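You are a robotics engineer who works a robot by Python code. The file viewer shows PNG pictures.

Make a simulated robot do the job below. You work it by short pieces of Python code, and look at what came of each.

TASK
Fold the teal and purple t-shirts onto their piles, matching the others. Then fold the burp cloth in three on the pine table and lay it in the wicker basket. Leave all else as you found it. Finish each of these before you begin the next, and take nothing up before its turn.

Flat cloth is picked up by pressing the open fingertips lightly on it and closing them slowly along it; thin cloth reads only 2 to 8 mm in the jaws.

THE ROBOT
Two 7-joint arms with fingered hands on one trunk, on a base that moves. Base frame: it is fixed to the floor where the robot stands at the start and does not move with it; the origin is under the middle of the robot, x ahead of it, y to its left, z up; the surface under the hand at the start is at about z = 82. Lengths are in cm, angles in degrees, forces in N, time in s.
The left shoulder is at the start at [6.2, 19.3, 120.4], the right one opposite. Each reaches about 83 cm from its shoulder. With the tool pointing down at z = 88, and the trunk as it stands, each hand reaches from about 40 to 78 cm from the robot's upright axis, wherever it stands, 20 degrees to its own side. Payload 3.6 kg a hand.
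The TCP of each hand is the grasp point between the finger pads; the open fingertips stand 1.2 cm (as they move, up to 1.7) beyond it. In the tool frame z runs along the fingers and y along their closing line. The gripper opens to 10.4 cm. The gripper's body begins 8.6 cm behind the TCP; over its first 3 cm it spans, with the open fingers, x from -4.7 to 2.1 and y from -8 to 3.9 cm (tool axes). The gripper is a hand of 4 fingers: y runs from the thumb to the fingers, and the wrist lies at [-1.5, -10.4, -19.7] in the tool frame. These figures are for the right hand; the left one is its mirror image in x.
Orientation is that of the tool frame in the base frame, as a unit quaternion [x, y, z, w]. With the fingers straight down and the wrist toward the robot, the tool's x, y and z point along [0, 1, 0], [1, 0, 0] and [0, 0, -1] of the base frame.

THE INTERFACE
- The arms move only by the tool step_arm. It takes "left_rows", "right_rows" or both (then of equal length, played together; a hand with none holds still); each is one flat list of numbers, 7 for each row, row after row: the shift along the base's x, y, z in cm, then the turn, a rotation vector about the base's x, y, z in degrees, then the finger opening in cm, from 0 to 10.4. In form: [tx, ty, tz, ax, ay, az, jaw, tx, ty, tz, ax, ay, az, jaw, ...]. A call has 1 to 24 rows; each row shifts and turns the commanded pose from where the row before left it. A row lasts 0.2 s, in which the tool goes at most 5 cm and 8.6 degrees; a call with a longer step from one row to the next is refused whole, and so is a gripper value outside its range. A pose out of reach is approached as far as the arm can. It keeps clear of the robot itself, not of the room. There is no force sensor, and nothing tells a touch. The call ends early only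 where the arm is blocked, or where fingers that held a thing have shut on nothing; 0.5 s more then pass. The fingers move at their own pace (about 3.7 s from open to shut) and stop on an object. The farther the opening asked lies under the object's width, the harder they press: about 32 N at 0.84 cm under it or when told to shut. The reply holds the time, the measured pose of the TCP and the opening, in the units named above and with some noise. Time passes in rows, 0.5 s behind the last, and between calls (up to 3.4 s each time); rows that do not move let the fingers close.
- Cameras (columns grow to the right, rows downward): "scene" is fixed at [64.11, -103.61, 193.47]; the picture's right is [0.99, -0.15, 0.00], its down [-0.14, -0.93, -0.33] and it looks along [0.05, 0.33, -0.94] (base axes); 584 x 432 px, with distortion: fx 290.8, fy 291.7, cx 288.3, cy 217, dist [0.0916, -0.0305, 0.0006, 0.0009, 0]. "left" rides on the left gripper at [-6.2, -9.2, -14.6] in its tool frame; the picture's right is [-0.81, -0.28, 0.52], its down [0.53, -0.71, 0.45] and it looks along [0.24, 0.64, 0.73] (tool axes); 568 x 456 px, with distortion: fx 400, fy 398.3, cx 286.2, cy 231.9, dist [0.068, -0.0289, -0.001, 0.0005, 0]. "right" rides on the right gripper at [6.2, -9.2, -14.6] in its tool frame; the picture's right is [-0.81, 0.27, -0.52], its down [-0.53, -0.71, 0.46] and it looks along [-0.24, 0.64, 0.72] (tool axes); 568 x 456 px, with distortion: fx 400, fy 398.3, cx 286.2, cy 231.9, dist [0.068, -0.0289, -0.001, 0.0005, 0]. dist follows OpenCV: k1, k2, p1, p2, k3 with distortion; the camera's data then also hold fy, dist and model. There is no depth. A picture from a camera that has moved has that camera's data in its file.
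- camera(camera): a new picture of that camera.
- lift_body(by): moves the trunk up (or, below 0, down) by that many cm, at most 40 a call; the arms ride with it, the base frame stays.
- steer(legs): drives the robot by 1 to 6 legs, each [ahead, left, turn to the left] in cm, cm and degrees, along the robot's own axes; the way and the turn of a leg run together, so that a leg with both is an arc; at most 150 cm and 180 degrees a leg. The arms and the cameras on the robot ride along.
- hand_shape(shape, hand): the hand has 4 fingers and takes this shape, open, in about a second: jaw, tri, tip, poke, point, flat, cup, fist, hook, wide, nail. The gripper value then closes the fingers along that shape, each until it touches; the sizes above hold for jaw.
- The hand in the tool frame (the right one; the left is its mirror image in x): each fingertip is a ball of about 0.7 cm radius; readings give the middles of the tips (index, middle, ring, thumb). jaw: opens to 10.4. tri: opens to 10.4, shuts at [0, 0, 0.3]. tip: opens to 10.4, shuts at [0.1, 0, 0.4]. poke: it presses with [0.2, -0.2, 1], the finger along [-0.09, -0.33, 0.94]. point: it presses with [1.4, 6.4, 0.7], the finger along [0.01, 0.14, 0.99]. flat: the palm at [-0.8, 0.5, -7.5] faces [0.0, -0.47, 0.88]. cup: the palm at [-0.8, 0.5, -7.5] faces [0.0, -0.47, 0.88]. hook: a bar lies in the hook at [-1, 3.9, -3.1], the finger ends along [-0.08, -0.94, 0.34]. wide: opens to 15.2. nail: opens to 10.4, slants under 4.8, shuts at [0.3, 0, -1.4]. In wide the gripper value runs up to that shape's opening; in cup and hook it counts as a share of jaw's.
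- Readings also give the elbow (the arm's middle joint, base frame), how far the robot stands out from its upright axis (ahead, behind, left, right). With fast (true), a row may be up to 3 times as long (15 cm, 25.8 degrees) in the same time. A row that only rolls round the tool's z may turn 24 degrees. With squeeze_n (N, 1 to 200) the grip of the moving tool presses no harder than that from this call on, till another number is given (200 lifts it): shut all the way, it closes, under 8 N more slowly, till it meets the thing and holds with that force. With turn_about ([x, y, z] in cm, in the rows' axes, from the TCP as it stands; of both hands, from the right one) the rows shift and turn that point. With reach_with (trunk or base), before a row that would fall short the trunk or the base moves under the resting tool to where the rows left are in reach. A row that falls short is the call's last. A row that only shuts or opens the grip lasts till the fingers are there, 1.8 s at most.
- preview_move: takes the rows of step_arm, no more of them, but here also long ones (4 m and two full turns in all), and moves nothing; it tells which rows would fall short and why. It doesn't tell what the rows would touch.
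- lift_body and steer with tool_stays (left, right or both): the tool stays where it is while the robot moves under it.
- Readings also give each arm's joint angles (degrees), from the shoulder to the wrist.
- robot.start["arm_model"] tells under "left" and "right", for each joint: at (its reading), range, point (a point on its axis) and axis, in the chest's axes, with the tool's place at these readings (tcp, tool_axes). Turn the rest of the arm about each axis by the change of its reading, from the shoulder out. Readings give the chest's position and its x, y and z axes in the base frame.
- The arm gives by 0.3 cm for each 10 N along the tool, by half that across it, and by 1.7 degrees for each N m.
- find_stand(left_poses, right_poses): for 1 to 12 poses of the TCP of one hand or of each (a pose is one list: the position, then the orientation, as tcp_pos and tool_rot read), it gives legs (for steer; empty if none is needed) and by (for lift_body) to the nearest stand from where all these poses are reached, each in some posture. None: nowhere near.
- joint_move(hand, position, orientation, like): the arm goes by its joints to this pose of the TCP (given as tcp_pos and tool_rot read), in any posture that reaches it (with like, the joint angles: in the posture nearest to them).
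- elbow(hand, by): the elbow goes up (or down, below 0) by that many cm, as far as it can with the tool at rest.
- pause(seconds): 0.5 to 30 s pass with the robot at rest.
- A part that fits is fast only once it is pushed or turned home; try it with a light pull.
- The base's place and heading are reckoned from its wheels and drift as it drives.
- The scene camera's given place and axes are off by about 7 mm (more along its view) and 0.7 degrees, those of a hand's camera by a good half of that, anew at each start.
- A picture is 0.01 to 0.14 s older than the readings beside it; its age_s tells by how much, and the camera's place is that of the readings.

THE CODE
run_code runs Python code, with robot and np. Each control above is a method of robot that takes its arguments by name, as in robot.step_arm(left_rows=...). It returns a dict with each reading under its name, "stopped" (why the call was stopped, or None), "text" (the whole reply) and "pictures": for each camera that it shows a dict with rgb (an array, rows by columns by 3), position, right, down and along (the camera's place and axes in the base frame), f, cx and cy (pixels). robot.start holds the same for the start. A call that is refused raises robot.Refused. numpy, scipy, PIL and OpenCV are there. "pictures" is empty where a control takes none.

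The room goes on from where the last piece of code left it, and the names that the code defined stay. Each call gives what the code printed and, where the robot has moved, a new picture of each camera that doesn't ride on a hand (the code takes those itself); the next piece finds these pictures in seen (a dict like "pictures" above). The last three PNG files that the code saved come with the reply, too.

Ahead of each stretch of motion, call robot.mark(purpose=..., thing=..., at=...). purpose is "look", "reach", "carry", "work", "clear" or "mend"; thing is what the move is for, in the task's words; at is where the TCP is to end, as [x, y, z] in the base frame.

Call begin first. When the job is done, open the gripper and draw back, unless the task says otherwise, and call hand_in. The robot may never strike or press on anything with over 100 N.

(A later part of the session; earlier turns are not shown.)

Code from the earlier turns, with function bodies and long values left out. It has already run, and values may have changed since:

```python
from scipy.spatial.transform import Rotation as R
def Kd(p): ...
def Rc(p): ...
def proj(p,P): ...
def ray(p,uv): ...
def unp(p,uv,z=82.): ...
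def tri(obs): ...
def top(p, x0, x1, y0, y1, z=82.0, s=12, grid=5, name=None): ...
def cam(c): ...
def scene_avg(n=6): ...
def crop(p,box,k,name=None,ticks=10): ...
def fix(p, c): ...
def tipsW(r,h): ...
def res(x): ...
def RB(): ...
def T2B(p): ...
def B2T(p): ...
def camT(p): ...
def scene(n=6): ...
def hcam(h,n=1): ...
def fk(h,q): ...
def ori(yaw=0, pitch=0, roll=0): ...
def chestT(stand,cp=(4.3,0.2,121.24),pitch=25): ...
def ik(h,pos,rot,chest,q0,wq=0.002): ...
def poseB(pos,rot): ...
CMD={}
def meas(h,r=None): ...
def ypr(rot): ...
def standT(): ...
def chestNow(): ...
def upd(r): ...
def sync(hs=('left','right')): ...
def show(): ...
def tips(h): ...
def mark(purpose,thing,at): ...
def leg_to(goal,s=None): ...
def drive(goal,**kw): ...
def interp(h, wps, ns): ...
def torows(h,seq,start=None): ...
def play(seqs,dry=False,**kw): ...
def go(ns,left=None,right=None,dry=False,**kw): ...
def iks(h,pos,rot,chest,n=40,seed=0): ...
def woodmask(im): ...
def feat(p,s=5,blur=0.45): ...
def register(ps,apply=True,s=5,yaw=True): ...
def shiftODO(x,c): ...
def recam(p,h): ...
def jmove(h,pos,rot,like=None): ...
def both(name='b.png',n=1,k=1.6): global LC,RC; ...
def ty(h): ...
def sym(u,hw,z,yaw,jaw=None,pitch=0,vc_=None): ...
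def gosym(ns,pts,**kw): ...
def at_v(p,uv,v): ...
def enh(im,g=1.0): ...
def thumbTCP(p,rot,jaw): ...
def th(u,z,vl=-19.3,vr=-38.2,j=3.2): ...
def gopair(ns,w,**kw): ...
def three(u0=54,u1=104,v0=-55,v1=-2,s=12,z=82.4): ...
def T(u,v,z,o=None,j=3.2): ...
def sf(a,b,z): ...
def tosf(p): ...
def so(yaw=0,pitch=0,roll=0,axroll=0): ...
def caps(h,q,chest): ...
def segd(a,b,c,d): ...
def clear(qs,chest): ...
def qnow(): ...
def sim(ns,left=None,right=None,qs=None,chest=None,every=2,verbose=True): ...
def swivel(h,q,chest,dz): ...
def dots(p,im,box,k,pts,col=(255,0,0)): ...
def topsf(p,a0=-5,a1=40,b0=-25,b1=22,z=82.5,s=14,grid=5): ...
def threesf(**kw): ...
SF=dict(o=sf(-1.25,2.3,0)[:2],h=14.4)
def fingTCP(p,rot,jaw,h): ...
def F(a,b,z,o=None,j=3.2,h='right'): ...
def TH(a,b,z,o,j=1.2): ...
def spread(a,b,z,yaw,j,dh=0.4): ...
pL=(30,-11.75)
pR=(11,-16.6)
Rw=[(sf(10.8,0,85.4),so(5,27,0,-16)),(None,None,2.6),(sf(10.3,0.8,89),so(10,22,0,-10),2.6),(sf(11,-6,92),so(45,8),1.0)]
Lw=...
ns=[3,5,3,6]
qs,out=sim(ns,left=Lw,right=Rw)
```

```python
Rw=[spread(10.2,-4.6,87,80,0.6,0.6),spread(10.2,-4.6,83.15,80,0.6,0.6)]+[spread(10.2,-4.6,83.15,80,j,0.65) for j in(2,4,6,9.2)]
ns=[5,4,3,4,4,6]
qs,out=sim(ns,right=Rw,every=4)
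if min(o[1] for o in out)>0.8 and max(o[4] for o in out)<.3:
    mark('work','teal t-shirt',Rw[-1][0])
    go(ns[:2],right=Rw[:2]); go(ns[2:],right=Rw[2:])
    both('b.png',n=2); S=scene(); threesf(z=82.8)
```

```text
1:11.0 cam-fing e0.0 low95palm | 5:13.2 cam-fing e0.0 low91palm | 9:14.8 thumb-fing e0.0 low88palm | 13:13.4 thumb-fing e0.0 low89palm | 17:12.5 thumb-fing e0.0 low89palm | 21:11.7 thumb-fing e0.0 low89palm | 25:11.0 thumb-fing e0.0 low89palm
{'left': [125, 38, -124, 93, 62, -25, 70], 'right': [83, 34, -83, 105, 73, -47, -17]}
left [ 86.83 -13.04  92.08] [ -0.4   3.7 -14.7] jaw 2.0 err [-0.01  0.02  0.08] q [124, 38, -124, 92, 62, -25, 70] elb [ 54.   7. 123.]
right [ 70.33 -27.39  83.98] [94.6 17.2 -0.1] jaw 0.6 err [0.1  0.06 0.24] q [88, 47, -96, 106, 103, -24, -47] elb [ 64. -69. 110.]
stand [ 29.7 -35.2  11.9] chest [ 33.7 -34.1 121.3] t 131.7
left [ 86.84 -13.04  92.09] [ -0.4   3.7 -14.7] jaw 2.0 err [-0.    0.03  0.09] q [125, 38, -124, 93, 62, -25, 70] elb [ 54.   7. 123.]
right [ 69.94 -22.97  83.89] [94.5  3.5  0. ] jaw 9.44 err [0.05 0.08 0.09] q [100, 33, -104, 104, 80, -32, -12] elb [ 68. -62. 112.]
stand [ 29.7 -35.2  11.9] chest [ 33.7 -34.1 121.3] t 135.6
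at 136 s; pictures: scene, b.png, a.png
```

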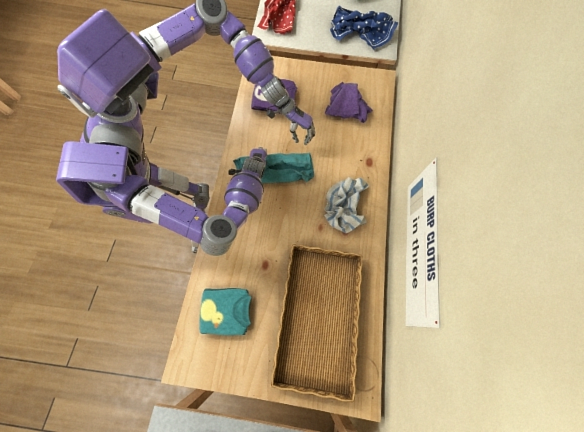

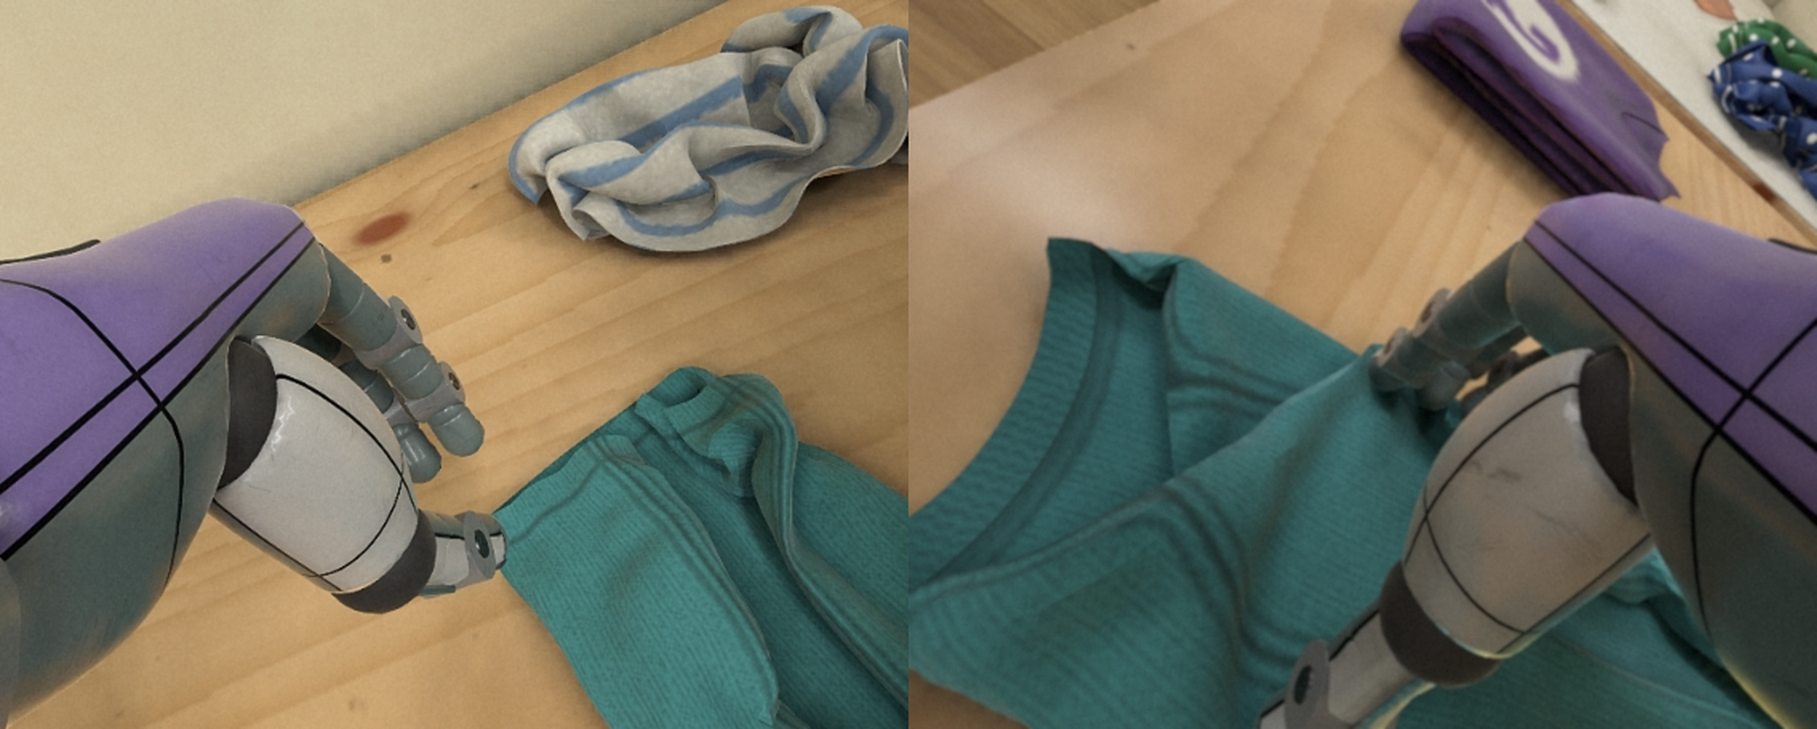

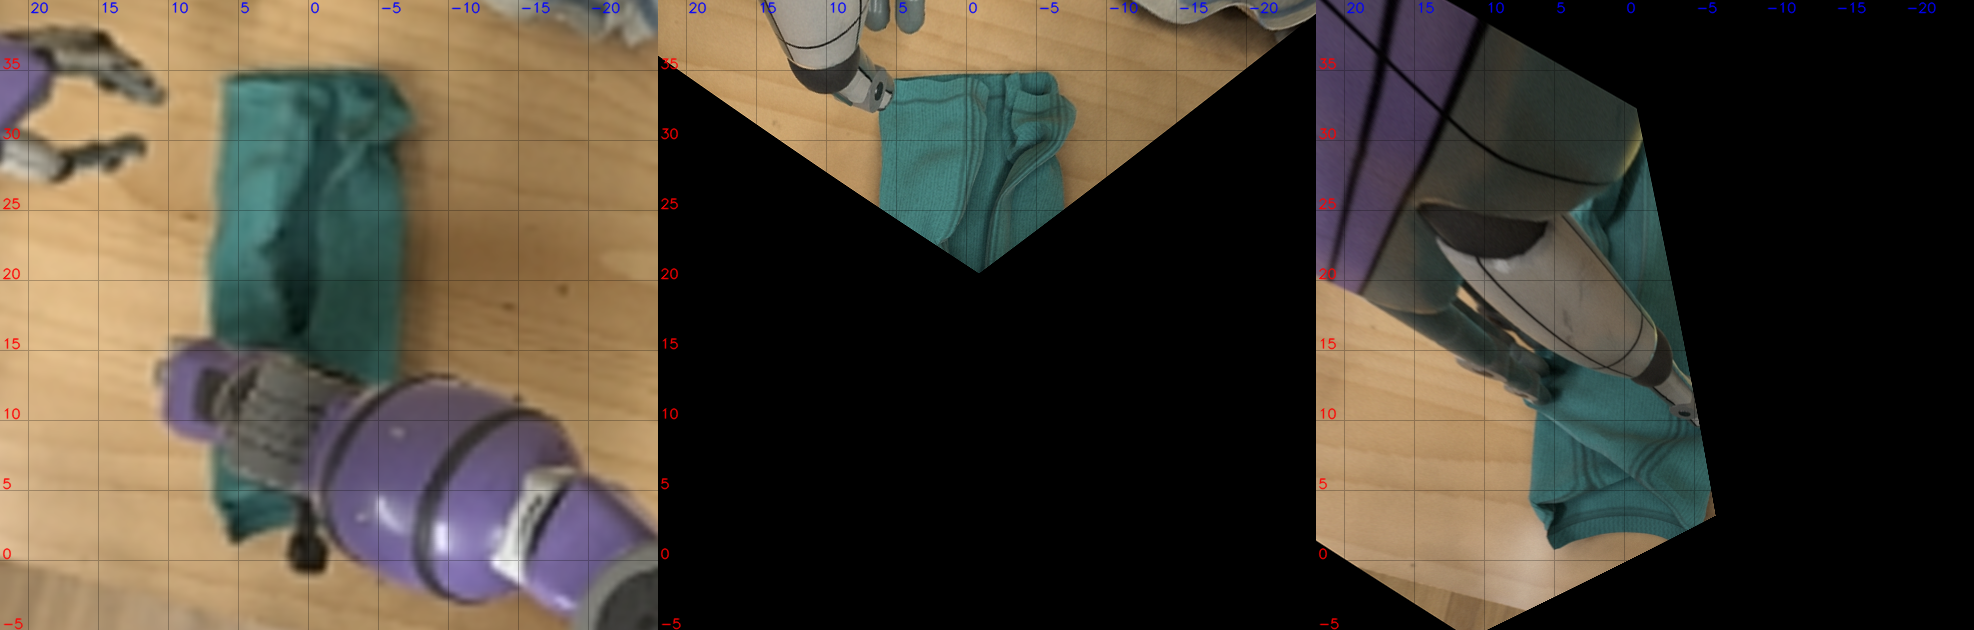

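```python
def so(yaw=0,pitch=0,roll=0,axroll=0,axpitch=0):
    return R.from_euler('z',SF['h'],degrees=True)*R.from_euler('y',-axpitch,degrees=True)*R.from_euler('x',axroll,degrees=True)*ori(yaw,pitch,roll)
Rw=[(sf(10.5,0.3,88),so(78,3),9.2),(sf(12,-8,92),so(60,5),7),(sf(16,-22,93),so(40,5),5)]
Lw=[(sf(30.5,5,91.5),so(-22,0,0,-12),2.5),(sf(31.6,0.5,89),so(-52,2,0,-3),3.4),(sf(32,-1.2,85.5),so(-72,2),3.5)]
ns=[2,4,5]
qs,out=sim(ns,left=Lw,right=Rw)
r=go(ns,left=Lw,right=Rw,dry=True)
if min(o[1] for o in out)>0.8 and 'every row' in r['text']:
    mark('reach','teal t-shirt',Lw[-1][0])
    go(ns,left=Lw,right=Rw)
    both('b.png',n=2); S=scene(); threesf(z=82.8); print([tosf(t) for t in tips('left')])
    Fw=[(sf(30,-1,87.5),so(-74,2,0,0,12)),(sf(24,-.5,91),so(-78,2,0,0,32)),(sf(17,0,91.5),so(-82,2,0,0,50)),(sf(9,0,88),so(-85,2,0,0,68))]
    sim([4,4,4,4],left=Fw)
```

```text
0:9.7 cam-palm e0.0 low92palm | 2:7.3 cam-fing e0.0 low95palm | 4:7.6 cam-fing e0.0 low95palm | 6:11.5 cam-fing e0.0 low94palm | 8:16.3 fing-fing e0.0 low92palm | 10:18.7 fing-fing e0.0 low91palm
{'left': [101, 18, -94, 50, 116, -46, -52], 'right': [106, 70, -97, 118, 73, -37, 11]}
left rows 11 max step 1.52 7.8
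right rows 11 max step 3.28 4.5
every row is in reach
left fingertips at the last pose, as now bent (base frame): [[81.2, -46.2, 85.2], [82.9, -45.7, 85.2], [84.4, -45.4, 85.6], [80.9, -42.7, 85.2]]
right fingertips at the last pose, as now bent (base frame): [[68.0, -60.9, 92.8], [69.4, -62.0, 93.1], [70.5, -63.3, 93.4], [60.0, -67.9, 92.3]]
left [ 90.54 -19.51  85.56] [-57.6   1.9   0.1] jaw 3.51 err [-0.02  0.03  0.06] q [101, 18, -95, 51, 117, -46, -52] elb [ 59.  -2. 113.]
right [ 80.32 -43.57  93.07] [54.8  4.9  0.1] jaw 4.91 err [0.08 0.09 0.07] q [107, 70, -97, 118, 74, -37, 10] elb [ 58. -77. 118.]
stand [ 29.7 -35.2  11.9] chest [ 33.8 -34.  121.2] t 138.4
[array([32.1, -3.7]), array([33.7, -3.2]), array([35.4, -2.6]), array([31.3,  1.2])]
1:17.6 fing-fing e0.0 low92palm | 3:16.5 fing-fing e0.0 low93palm | 5:14.8 fing-fing e0.0 low94palm | 7:13.7 fing-fing e0.0 low96palm | 9:13.8 fing-fing e0.0 low95cam | 11:14.3 fing-fing e0.0 low93cam | 13:15.2 fing-fing e0.0 low90cam | 15:17.2 fing-fing e0.0 low85cam
{'left': [52, 50, -85, 132, -44, -46, 11], 'right': [107, 70, -97, 118, 74, -37, 10]}
at 138 s; pictures: scene, b.png, a.png
```

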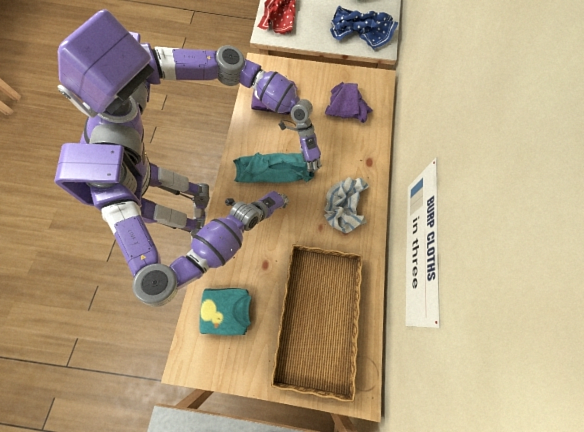

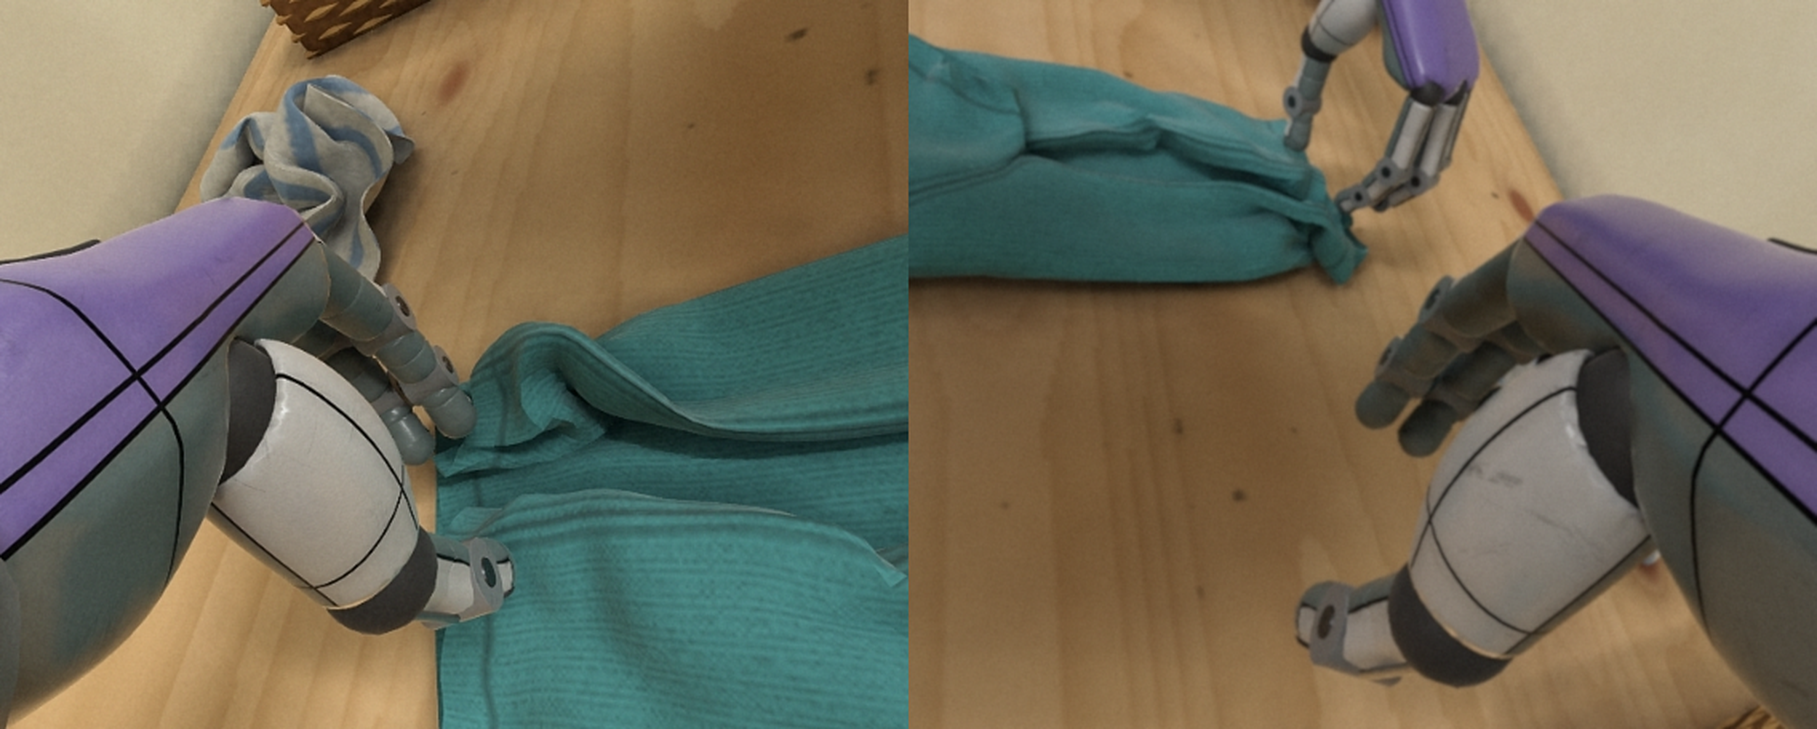

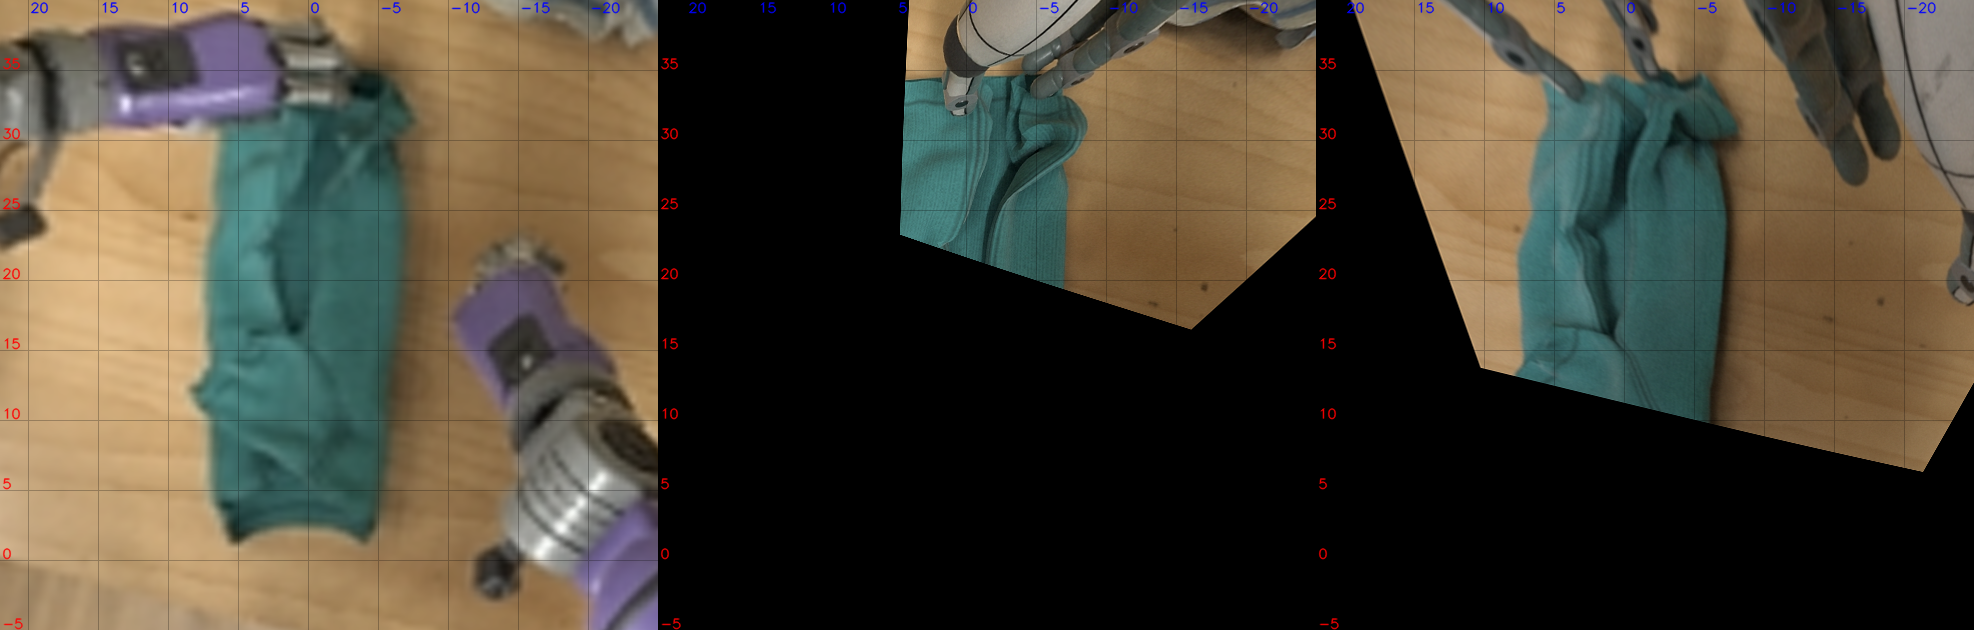

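```python
go([4],left=[(sf(32.3,-1.2,83.35),so(-80,1),3.5)])
go([8,3],left=[(sf(32.3,-1.2,83.3),None,0),(None,)],squeeze_n=20)
both('c.png')
Fw=[(sf(30.5,-1,87.3),so(-81,1,0,0,12)),(sf(24.5,-.5,90.8),so(-83,1,0,0,32))]
mark('work','teal t-shirt',sf(6,0,87))
go([4,4],left=Fw)
both('b.png',n=2); S=scene(); threesf(z=82.8)
```

```text
left [ 90.93 -19.5   83.59] [-66.    1.3  -0.1] jaw 3.52 err [ 0.07 -0.03  0.24] q [98, 10, -90, 32, 121, -56, -71] elb [ 60.  -6. 111.]
right [ 80.27 -43.57  93.09] [54.8  4.9 -0. ] jaw 4.94 err [0.03 0.09 0.09] q [107, 70, -97, 118, 74, -37, 10] elb [ 58. -77. 118.]
stand [ 29.7 -35.2  11.9] chest [ 33.7 -34.1 121.3] t 139.6
left [ 90.98 -19.46  83.6 ] [-65.8   1.1  -0.1] jaw 0.77 err [0.12 0.   0.3 ] q [98, 10, -90, 32, 121, -56, -71] elb [ 60.  -6. 111.]
right [ 80.27 -43.56  93.06] [54.3  4.9  0.1] jaw 4.94 err [0.03 0.1  0.06] q [107, 70, -97, 118, 73, -37, 11] elb [ 58. -77. 118.]
stand [ 29.7 -35.2  11.9] chest [ 33.7 -34.1 121.2] t 142.2
left [ 83.13 -20.68  90.85] [-70.2   4.3  31.7] jaw 0.39 err [0.   0.04 0.05] q [110, 40, -108, 105, 47, -26, 0] elb [ 53.   8. 117.]
right [ 80.29 -43.6   93.02] [54.3  4.9  0.1] jaw 4.94 err [0.05 0.07 0.02] q [107, 70, -97, 118, 73, -37, 11] elb [ 58. -78. 118.]
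stand [ 29.7 -35.2  11.9] chest [ 33.8 -34.1 121.2] t 144.3
at 144 s; pictures: scene, c.png, b.png, a.png
```

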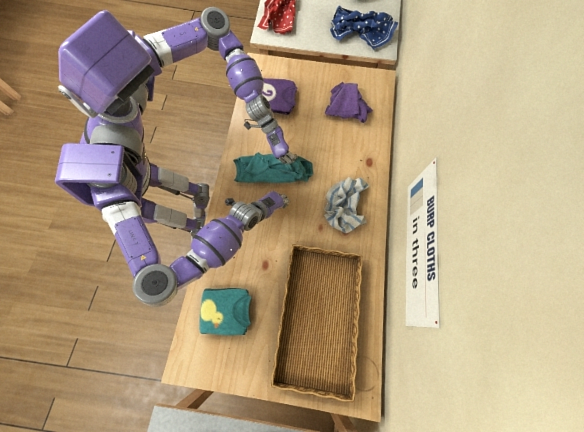

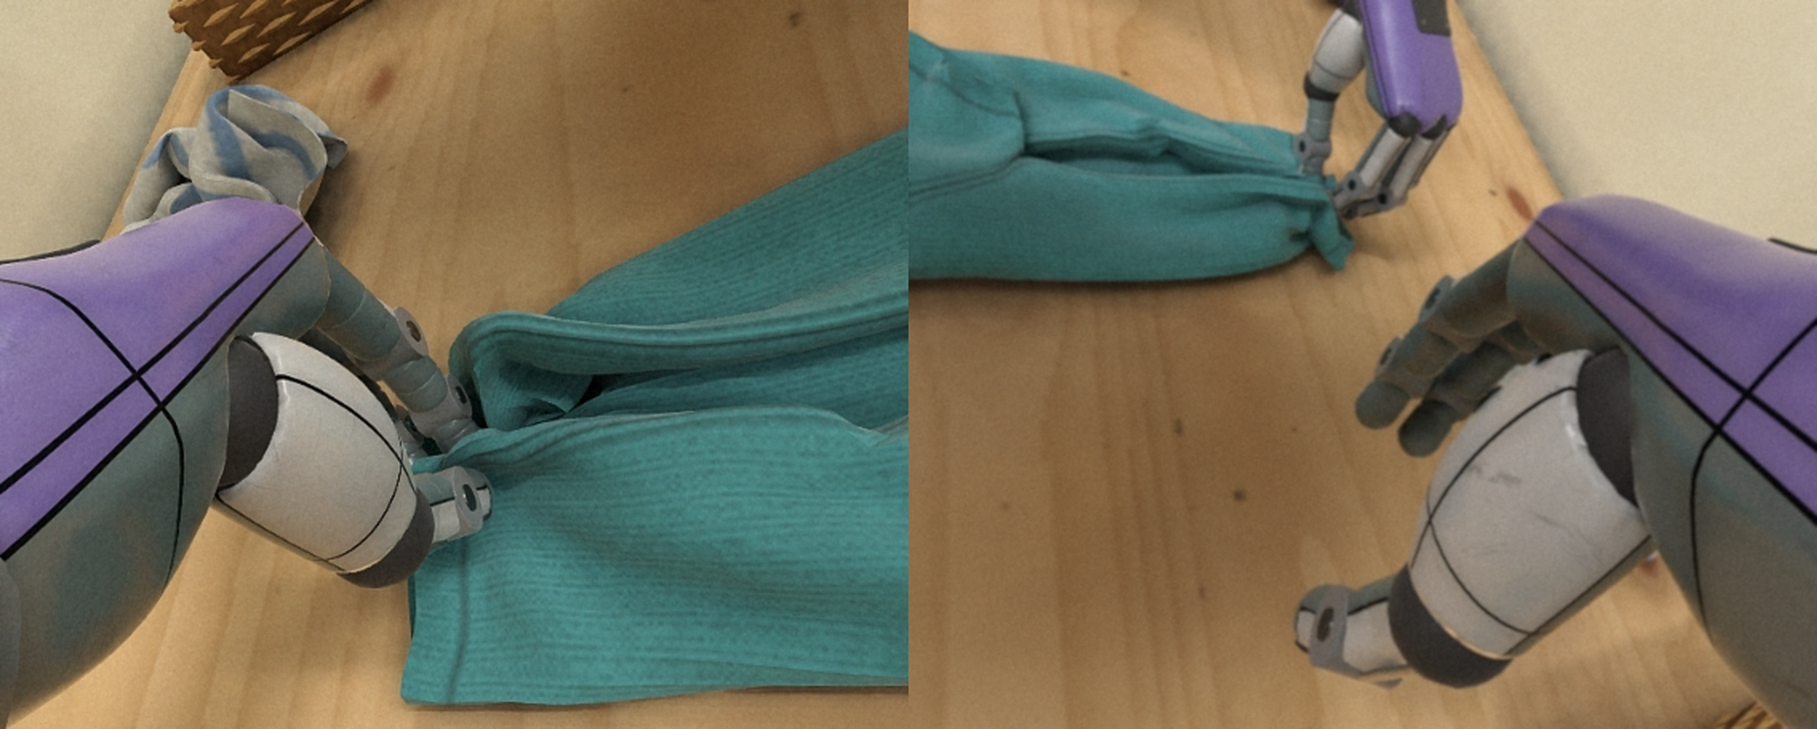

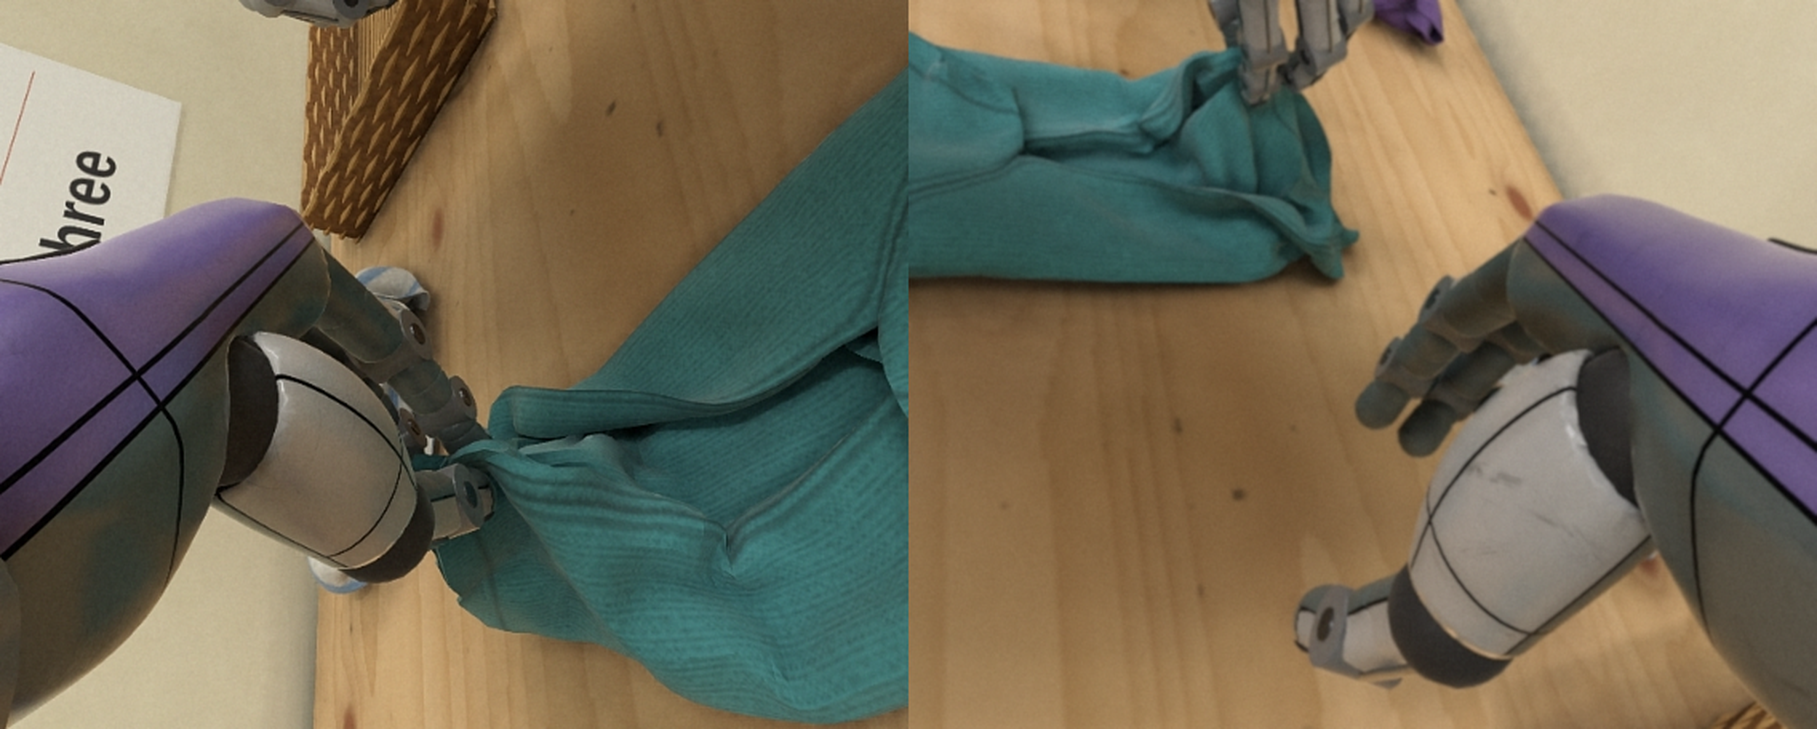

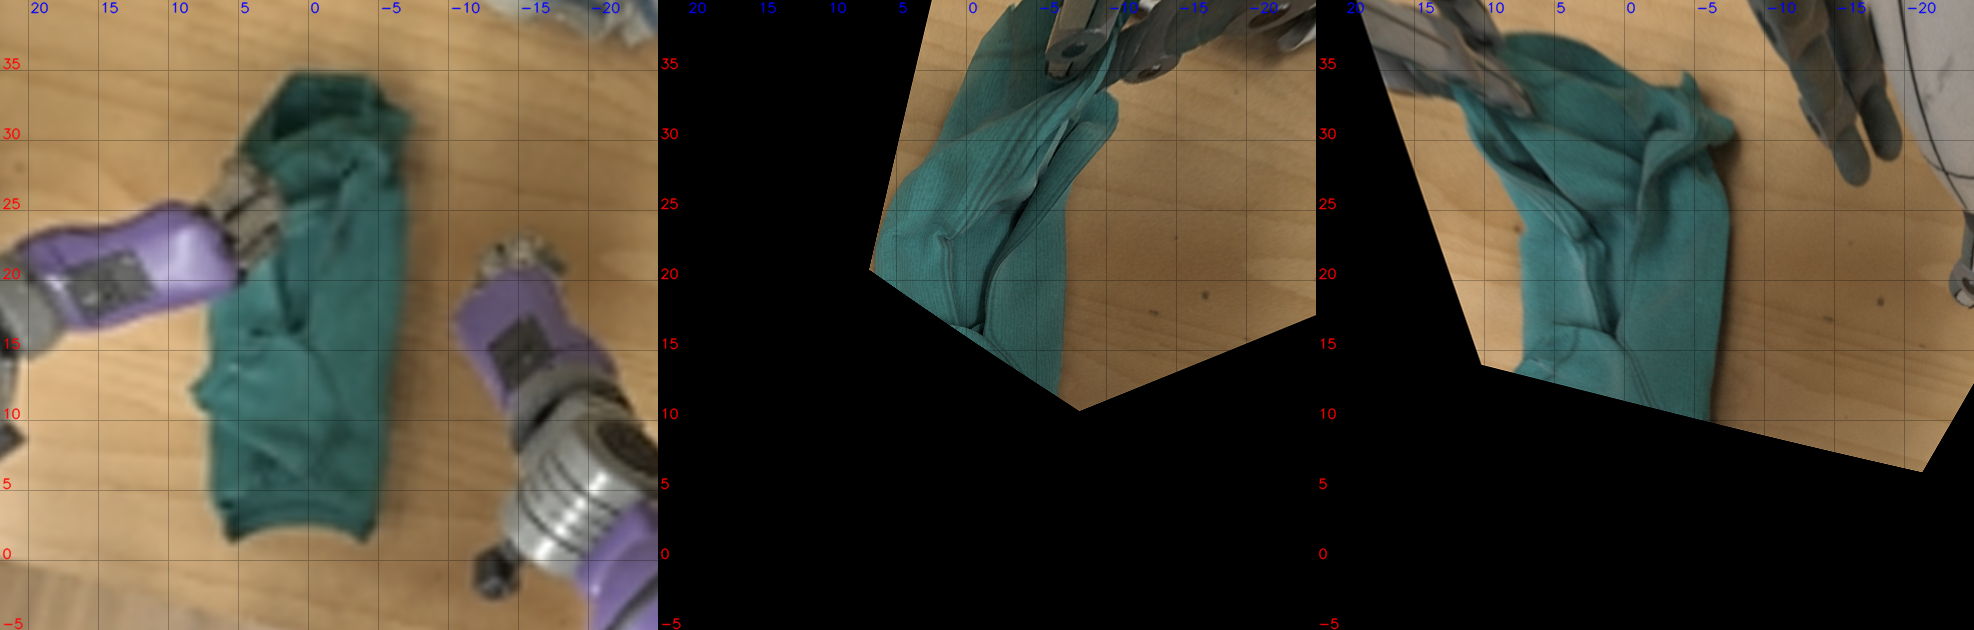

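```python
mark('mend','teal t-shirt',sf(32.5,-1,84))
Fw=[(sf(30.5,-1,87.3),so(-81,1,0,0,12)),(sf(32.8,-1.2,84.6),so(-80,1)),(sf(32.5,-1.2,83.6),so(-80,1))]
go([4,3,2],left=Fw)
go([8,3],left=[(sf(32.5,-1.0,83.55),None,4.2),(sf(32,-0.5,88),so(-76,1),4.2)])
both('b.png',n=2); S=scene(); threesf(z=82.8)
```

```text
left [ 91.06 -19.44  83.72] [-66.    0.7  -0.2] jaw 0.4 err [ 0.01 -0.02  0.12] q [99, 9, -94, 30, 125, -56, -72] elb [ 61.  -7. 112.]
right [ 80.29 -43.59  93.04] [54.3  4.9  0.1] jaw 4.94 err [0.05 0.08 0.04] q [107, 70, -97, 118, 73, -37, 11] elb [ 58. -77. 118.]
stand [ 29.7 -35.2  11.9] chest [ 33.7 -34.1 121.3] t 146.8
left [ 90.34 -18.88  88.07] [-61.9   0.9  -0.1] jaw 4.28 err [-0.05 -0.02  0.07] q [106, 18, -100, 50, 124, -49, -57] elb [ 60.  -2. 115.]
right [ 80.29 -43.6   93.03] [54.3  4.9  0.1] jaw 4.94 err [0.05 0.07 0.03] q [107, 70, -97, 118, 73, -37, 11] elb [ 58. -78. 118.]
stand [ 29.7 -35.2  11.9] chest [ 33.8 -34.1 121.2] t 150.4
at 150 s; pictures: scene, b.png, a.png
```

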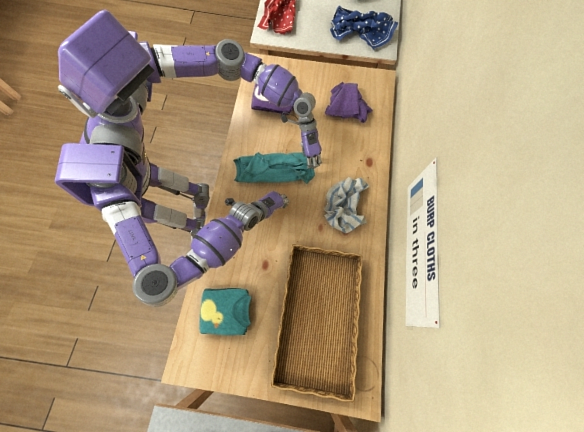

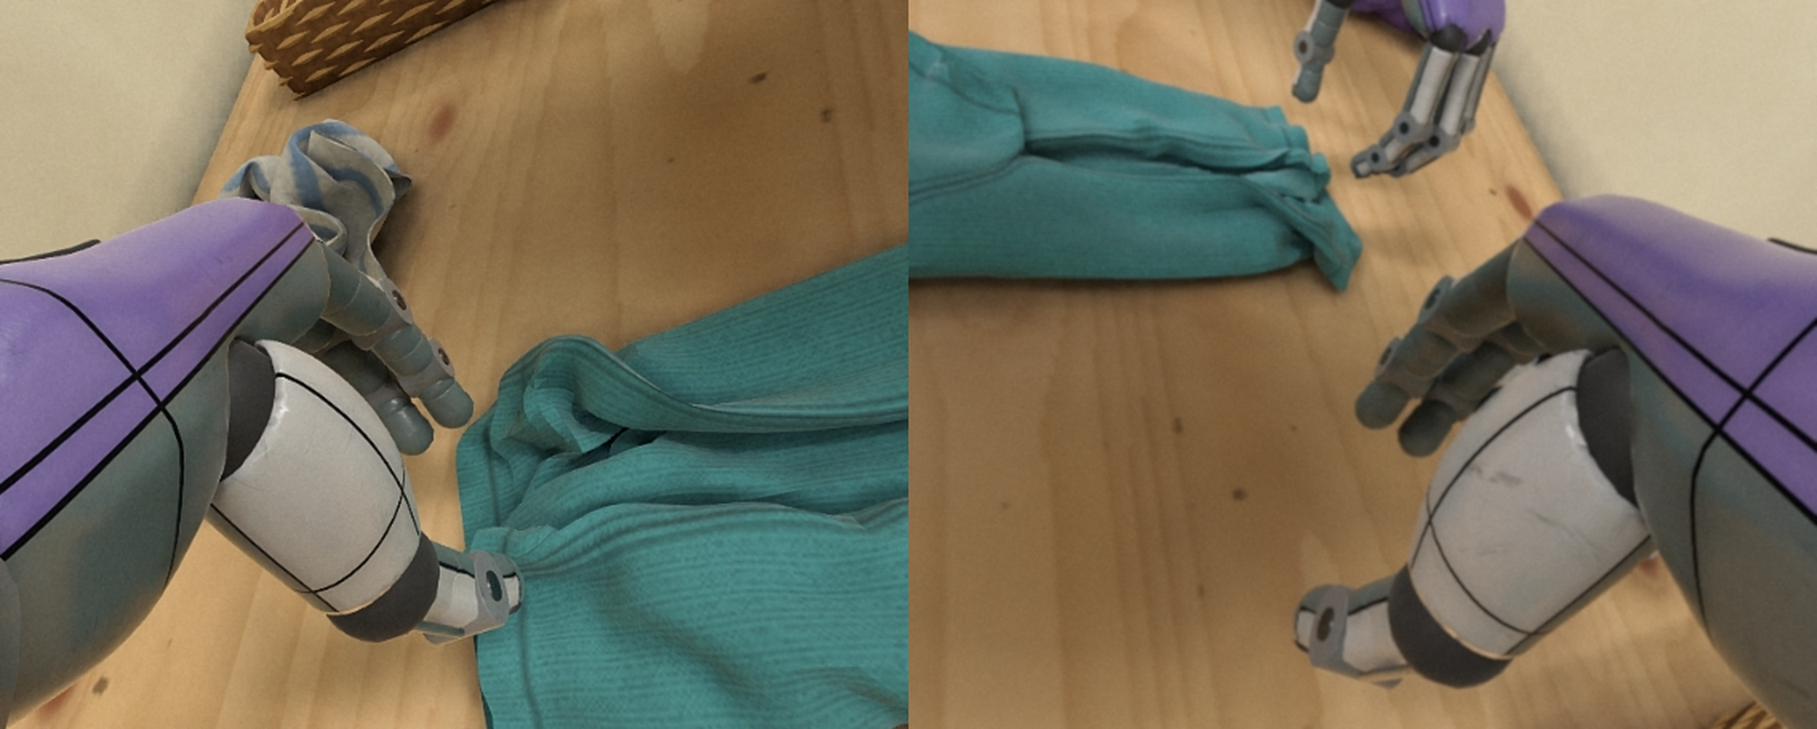

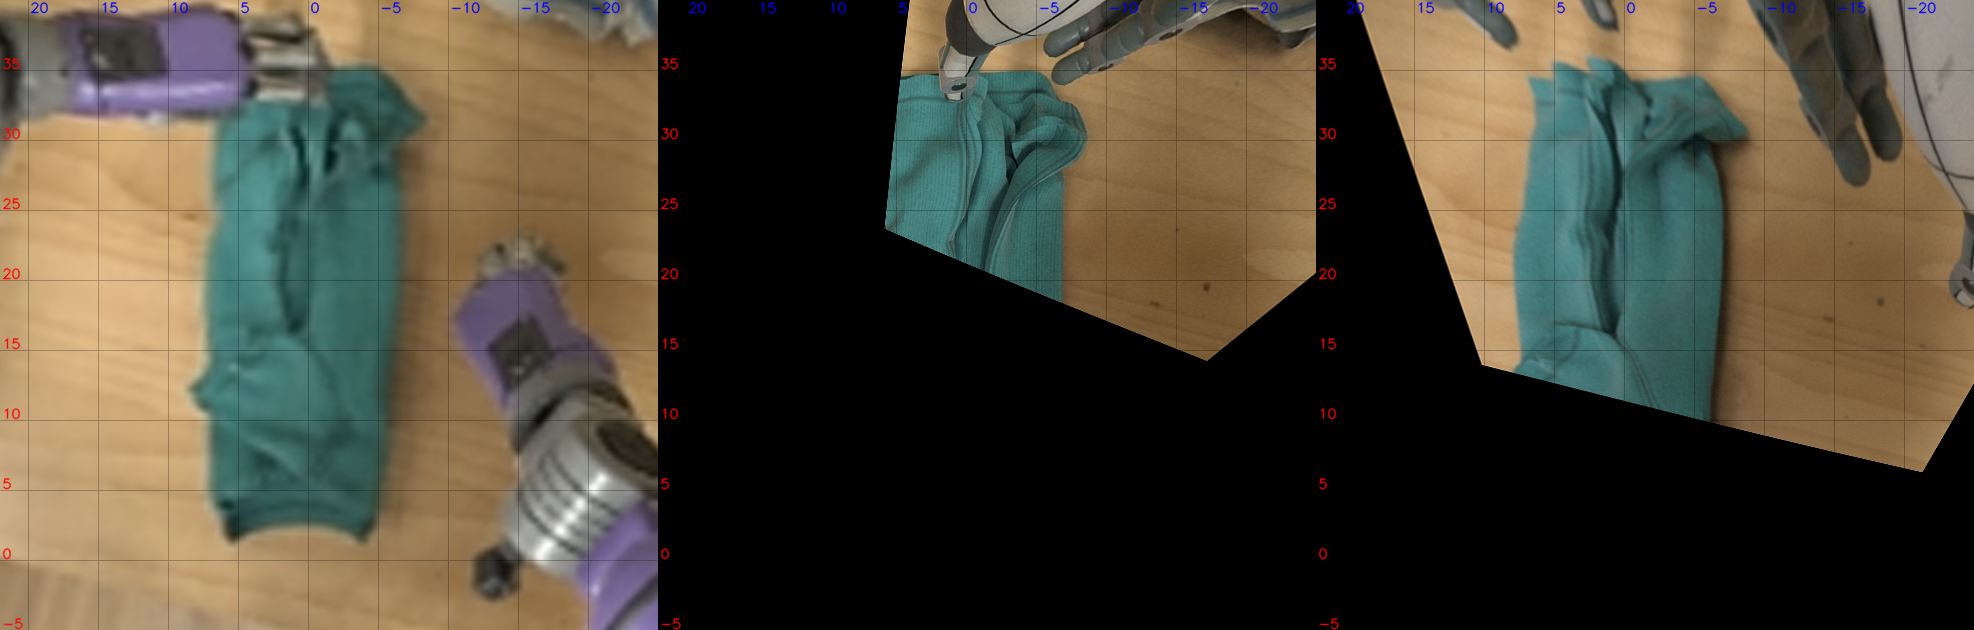

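```python
Lw=[(sf(32.3,3.5,87.5),so(-72,4),3.2),(sf(32.3,4.7,85.2),so(-72,4),3.1)]
Rw=[(sf(29,-11,89),so(66,4),4.8),(sf(32.2,-6.3,85.4),so(72,4),4.8)]
ns=[6,4]
qs,out=sim(ns,left=Lw,right=Rw)
r=go(ns,left=Lw,right=Rw,dry=True)
if min(o[1] for o in out)>-1 and 'every row' in r['text']:
    mark('reach','teal t-shirt',Lw[-1][0])
    go(ns,left=Lw,right=Rw)
    both('b.png',n=2); S=scene(); threesf(z=82.8,a0=20,a1=40,b0=-13,b1=12,s=25,grid=2)
    for h in CMD: print([tosf(t) for t in tips(h)])
```

```text
1:13.7 fing-fing e0.0 low93palm | 3:9.5 fing-fing e0.0 low93palm | 5:6.4 fing-fing e0.0 low93palm | 7:4.1 fing-fing e0.0 low92palm | 9:2.3 fing-fing e0.0 low91palm
{'left': [101, 26, -98, 52, 126, -46, -62], 'right': [96, 16, -82, 43, 111, -54, -62]}
left rows 10 max step 0.86 0.8
right rows 10 max step 3.65 4.3
every row is in reach
left fingertips at the last pose, as now bent (base frame): [[82.1, -41.4, 85.0], [83.6, -41.0, 85.0], [85.4, -40.5, 85.4], [81.1, -35.7, 84.8]]
right fingertips at the last pose, as now bent (base frame): [[81.9, -46.2, 85.2], [83.5, -46.8, 85.2], [85.0, -47.3, 85.5], [80.2, -52.5, 84.9]]
left [ 89.44 -13.77  85.24] [-57.6   3.7  -0.2] jaw 3.22 err [ 0.05 -0.02  0.04] q [101, 25, -96, 52, 124, -47, -62] elb [ 57.   2. 113.]
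right [ 91.97 -24.4   85.39] [86.3  4.   0.3] jaw 4.88 err [-0.06  0.03 -0.01] q [96, 16, -83, 43, 113, -54, -62] elb [ 69. -52. 111.]
stand [ 29.7 -35.2  11.9] chest [ 33.8 -34.1 121.2] t 153.1
[array([32.5,  2.3]), array([34.1,  2.8]), array([35.6,  3.3]), array([31.6,  6.9])]
[array([32.5, -3.1]), array([34.1, -3.7]), array([35.7, -4. ]), array([31.1, -9.2])]
at 153 s; pictures: scene, b.png, a.png
```

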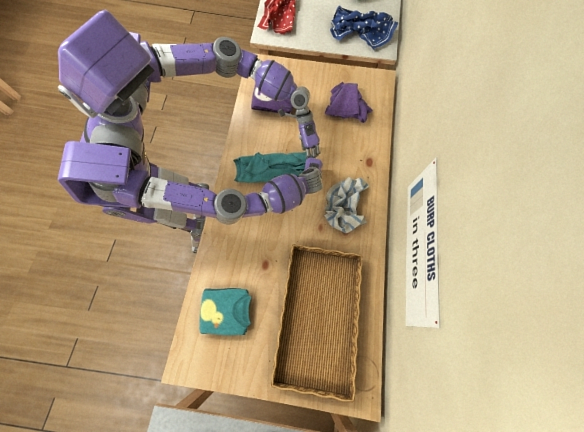

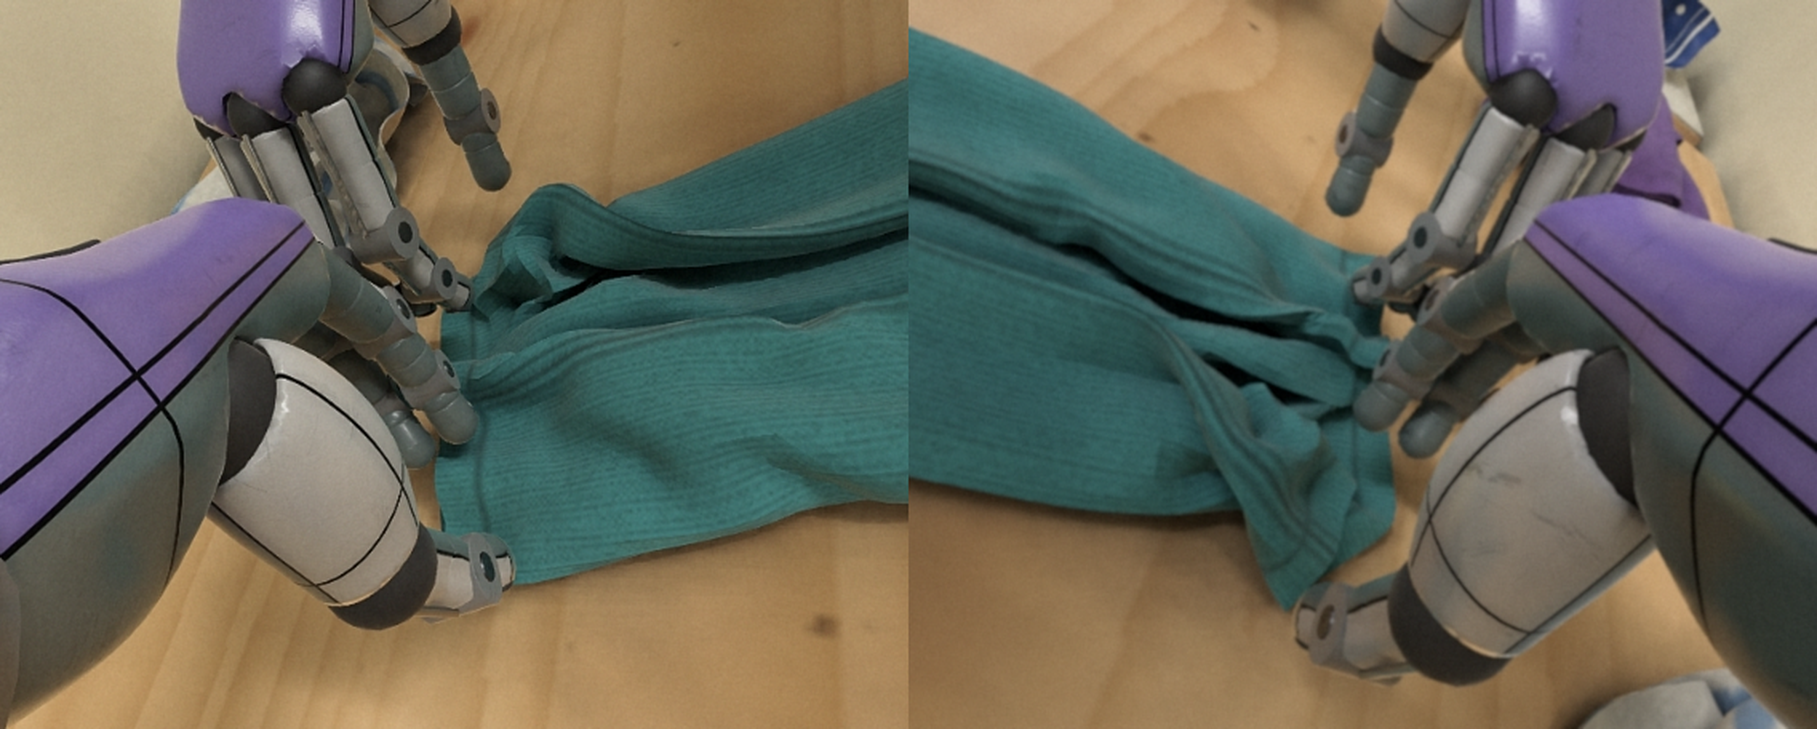

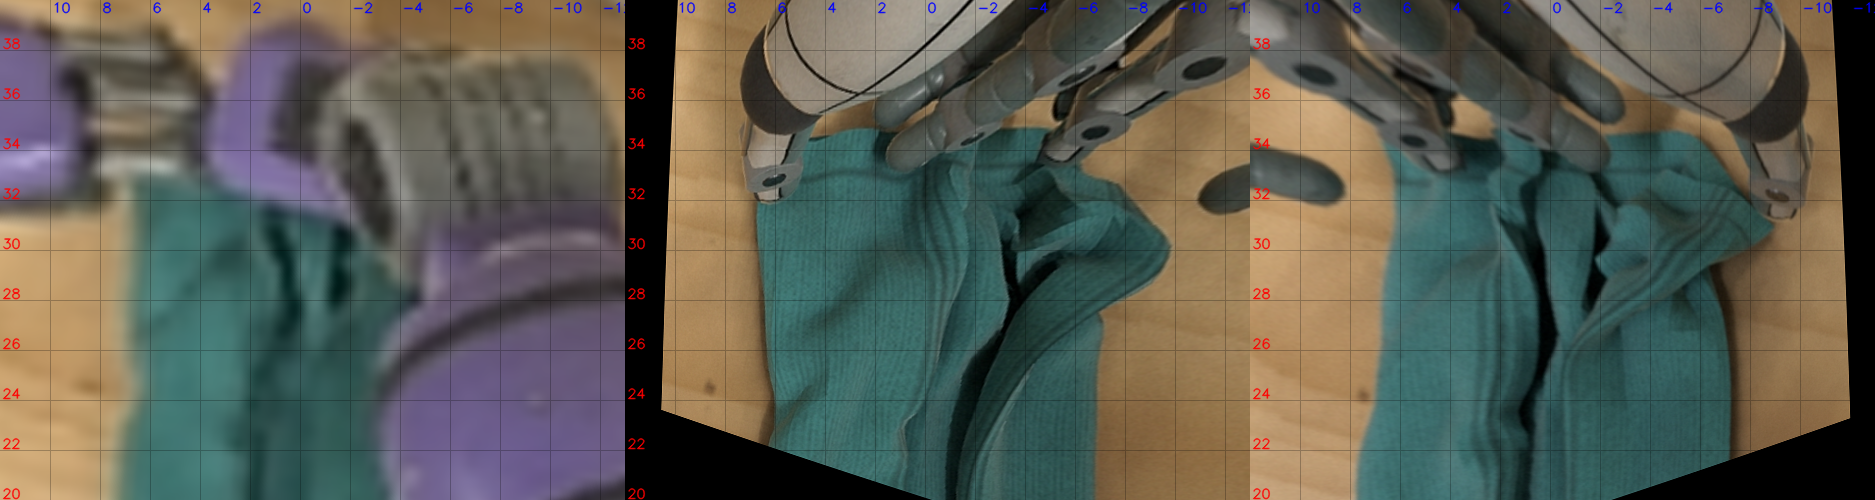

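```python
go([4],left=[(sf(32.0,4.7,83.25),so(-74,4),3.1)],right=[(sf(31.9,-6.3,83.1),so(74,2),4.8)])
go([10,3],left=[(sf(32.0,4.5,83.2),None,0),(None,)],right=[(sf(32.0,-5.0,83.15),None,0),(None,)],squeeze_n=22)
both('c.png')
mark('work','teal t-shirt',sf(6,0,87))
go([5],left=[(sf(30.5,4.7,87.3),so(-76,4,0,0,12))],right=[(sf(30.5,-5.0,87.3),so(76,3,0,0,12))])
both('b.png',n=2); S=scene(); threesf(z=82.8)
```

```text
left [ 89.12 -13.87  83.45] [-59.8   4.   -0. ] jaw 3.22 err [ 0.02 -0.05  0.2 ] q [98, 24, -94, 48, 125, -48, -67] elb [ 57.   1. 112.]
right [ 91.73 -24.42  83.27] [88.5  1.7  0.3] jaw 4.91 err [-0.    0.08  0.17] q [95, 11, -83, 35, 113, -56, -68] elb [ 69. -50. 110.]
stand [ 29.7 -35.2  11.9] chest [ 33.7 -34.1 121.2] t 154.6
left [ 89.18 -14.02  83.42] [-59.7   4.   -0. ] jaw 0.42 err [0.03 0.   0.22] q [98, 24, -94, 48, 125, -48, -67] elb [ 57.   1. 112.]
right [ 91.55 -23.19  83.32] [88.4  1.9  0.3] jaw 0.62 err [0.04 0.03 0.17] q [95, 10, -82, 34, 112, -56, -67] elb [ 69. -49. 110.]
stand [ 29.7 -35.2  11.9] chest [ 33.8 -34.1 121.2] t 157.6
left [ 87.65 -14.24  87.37] [-63.1   6.7  11.6] jaw 0.3 err [ 0.01 -0.04  0.07] q [105, 36, -102, 74, 117, -32, -58] elb [ 54.   6. 115.]
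right [ 90.03 -23.52  87.35] [ 91.5   5.6 -11.5] jaw 0.59 err [-0.03  0.07  0.05] q [99, 25, -90, 67, 105, -39, -54] elb [ 69. -57. 112.]
stand [ 29.7 -35.2  11.9] chest [ 33.8 -34.1 121.2] t 159.2
at 159 s; pictures: scene, c.png, b.png, a.png
```

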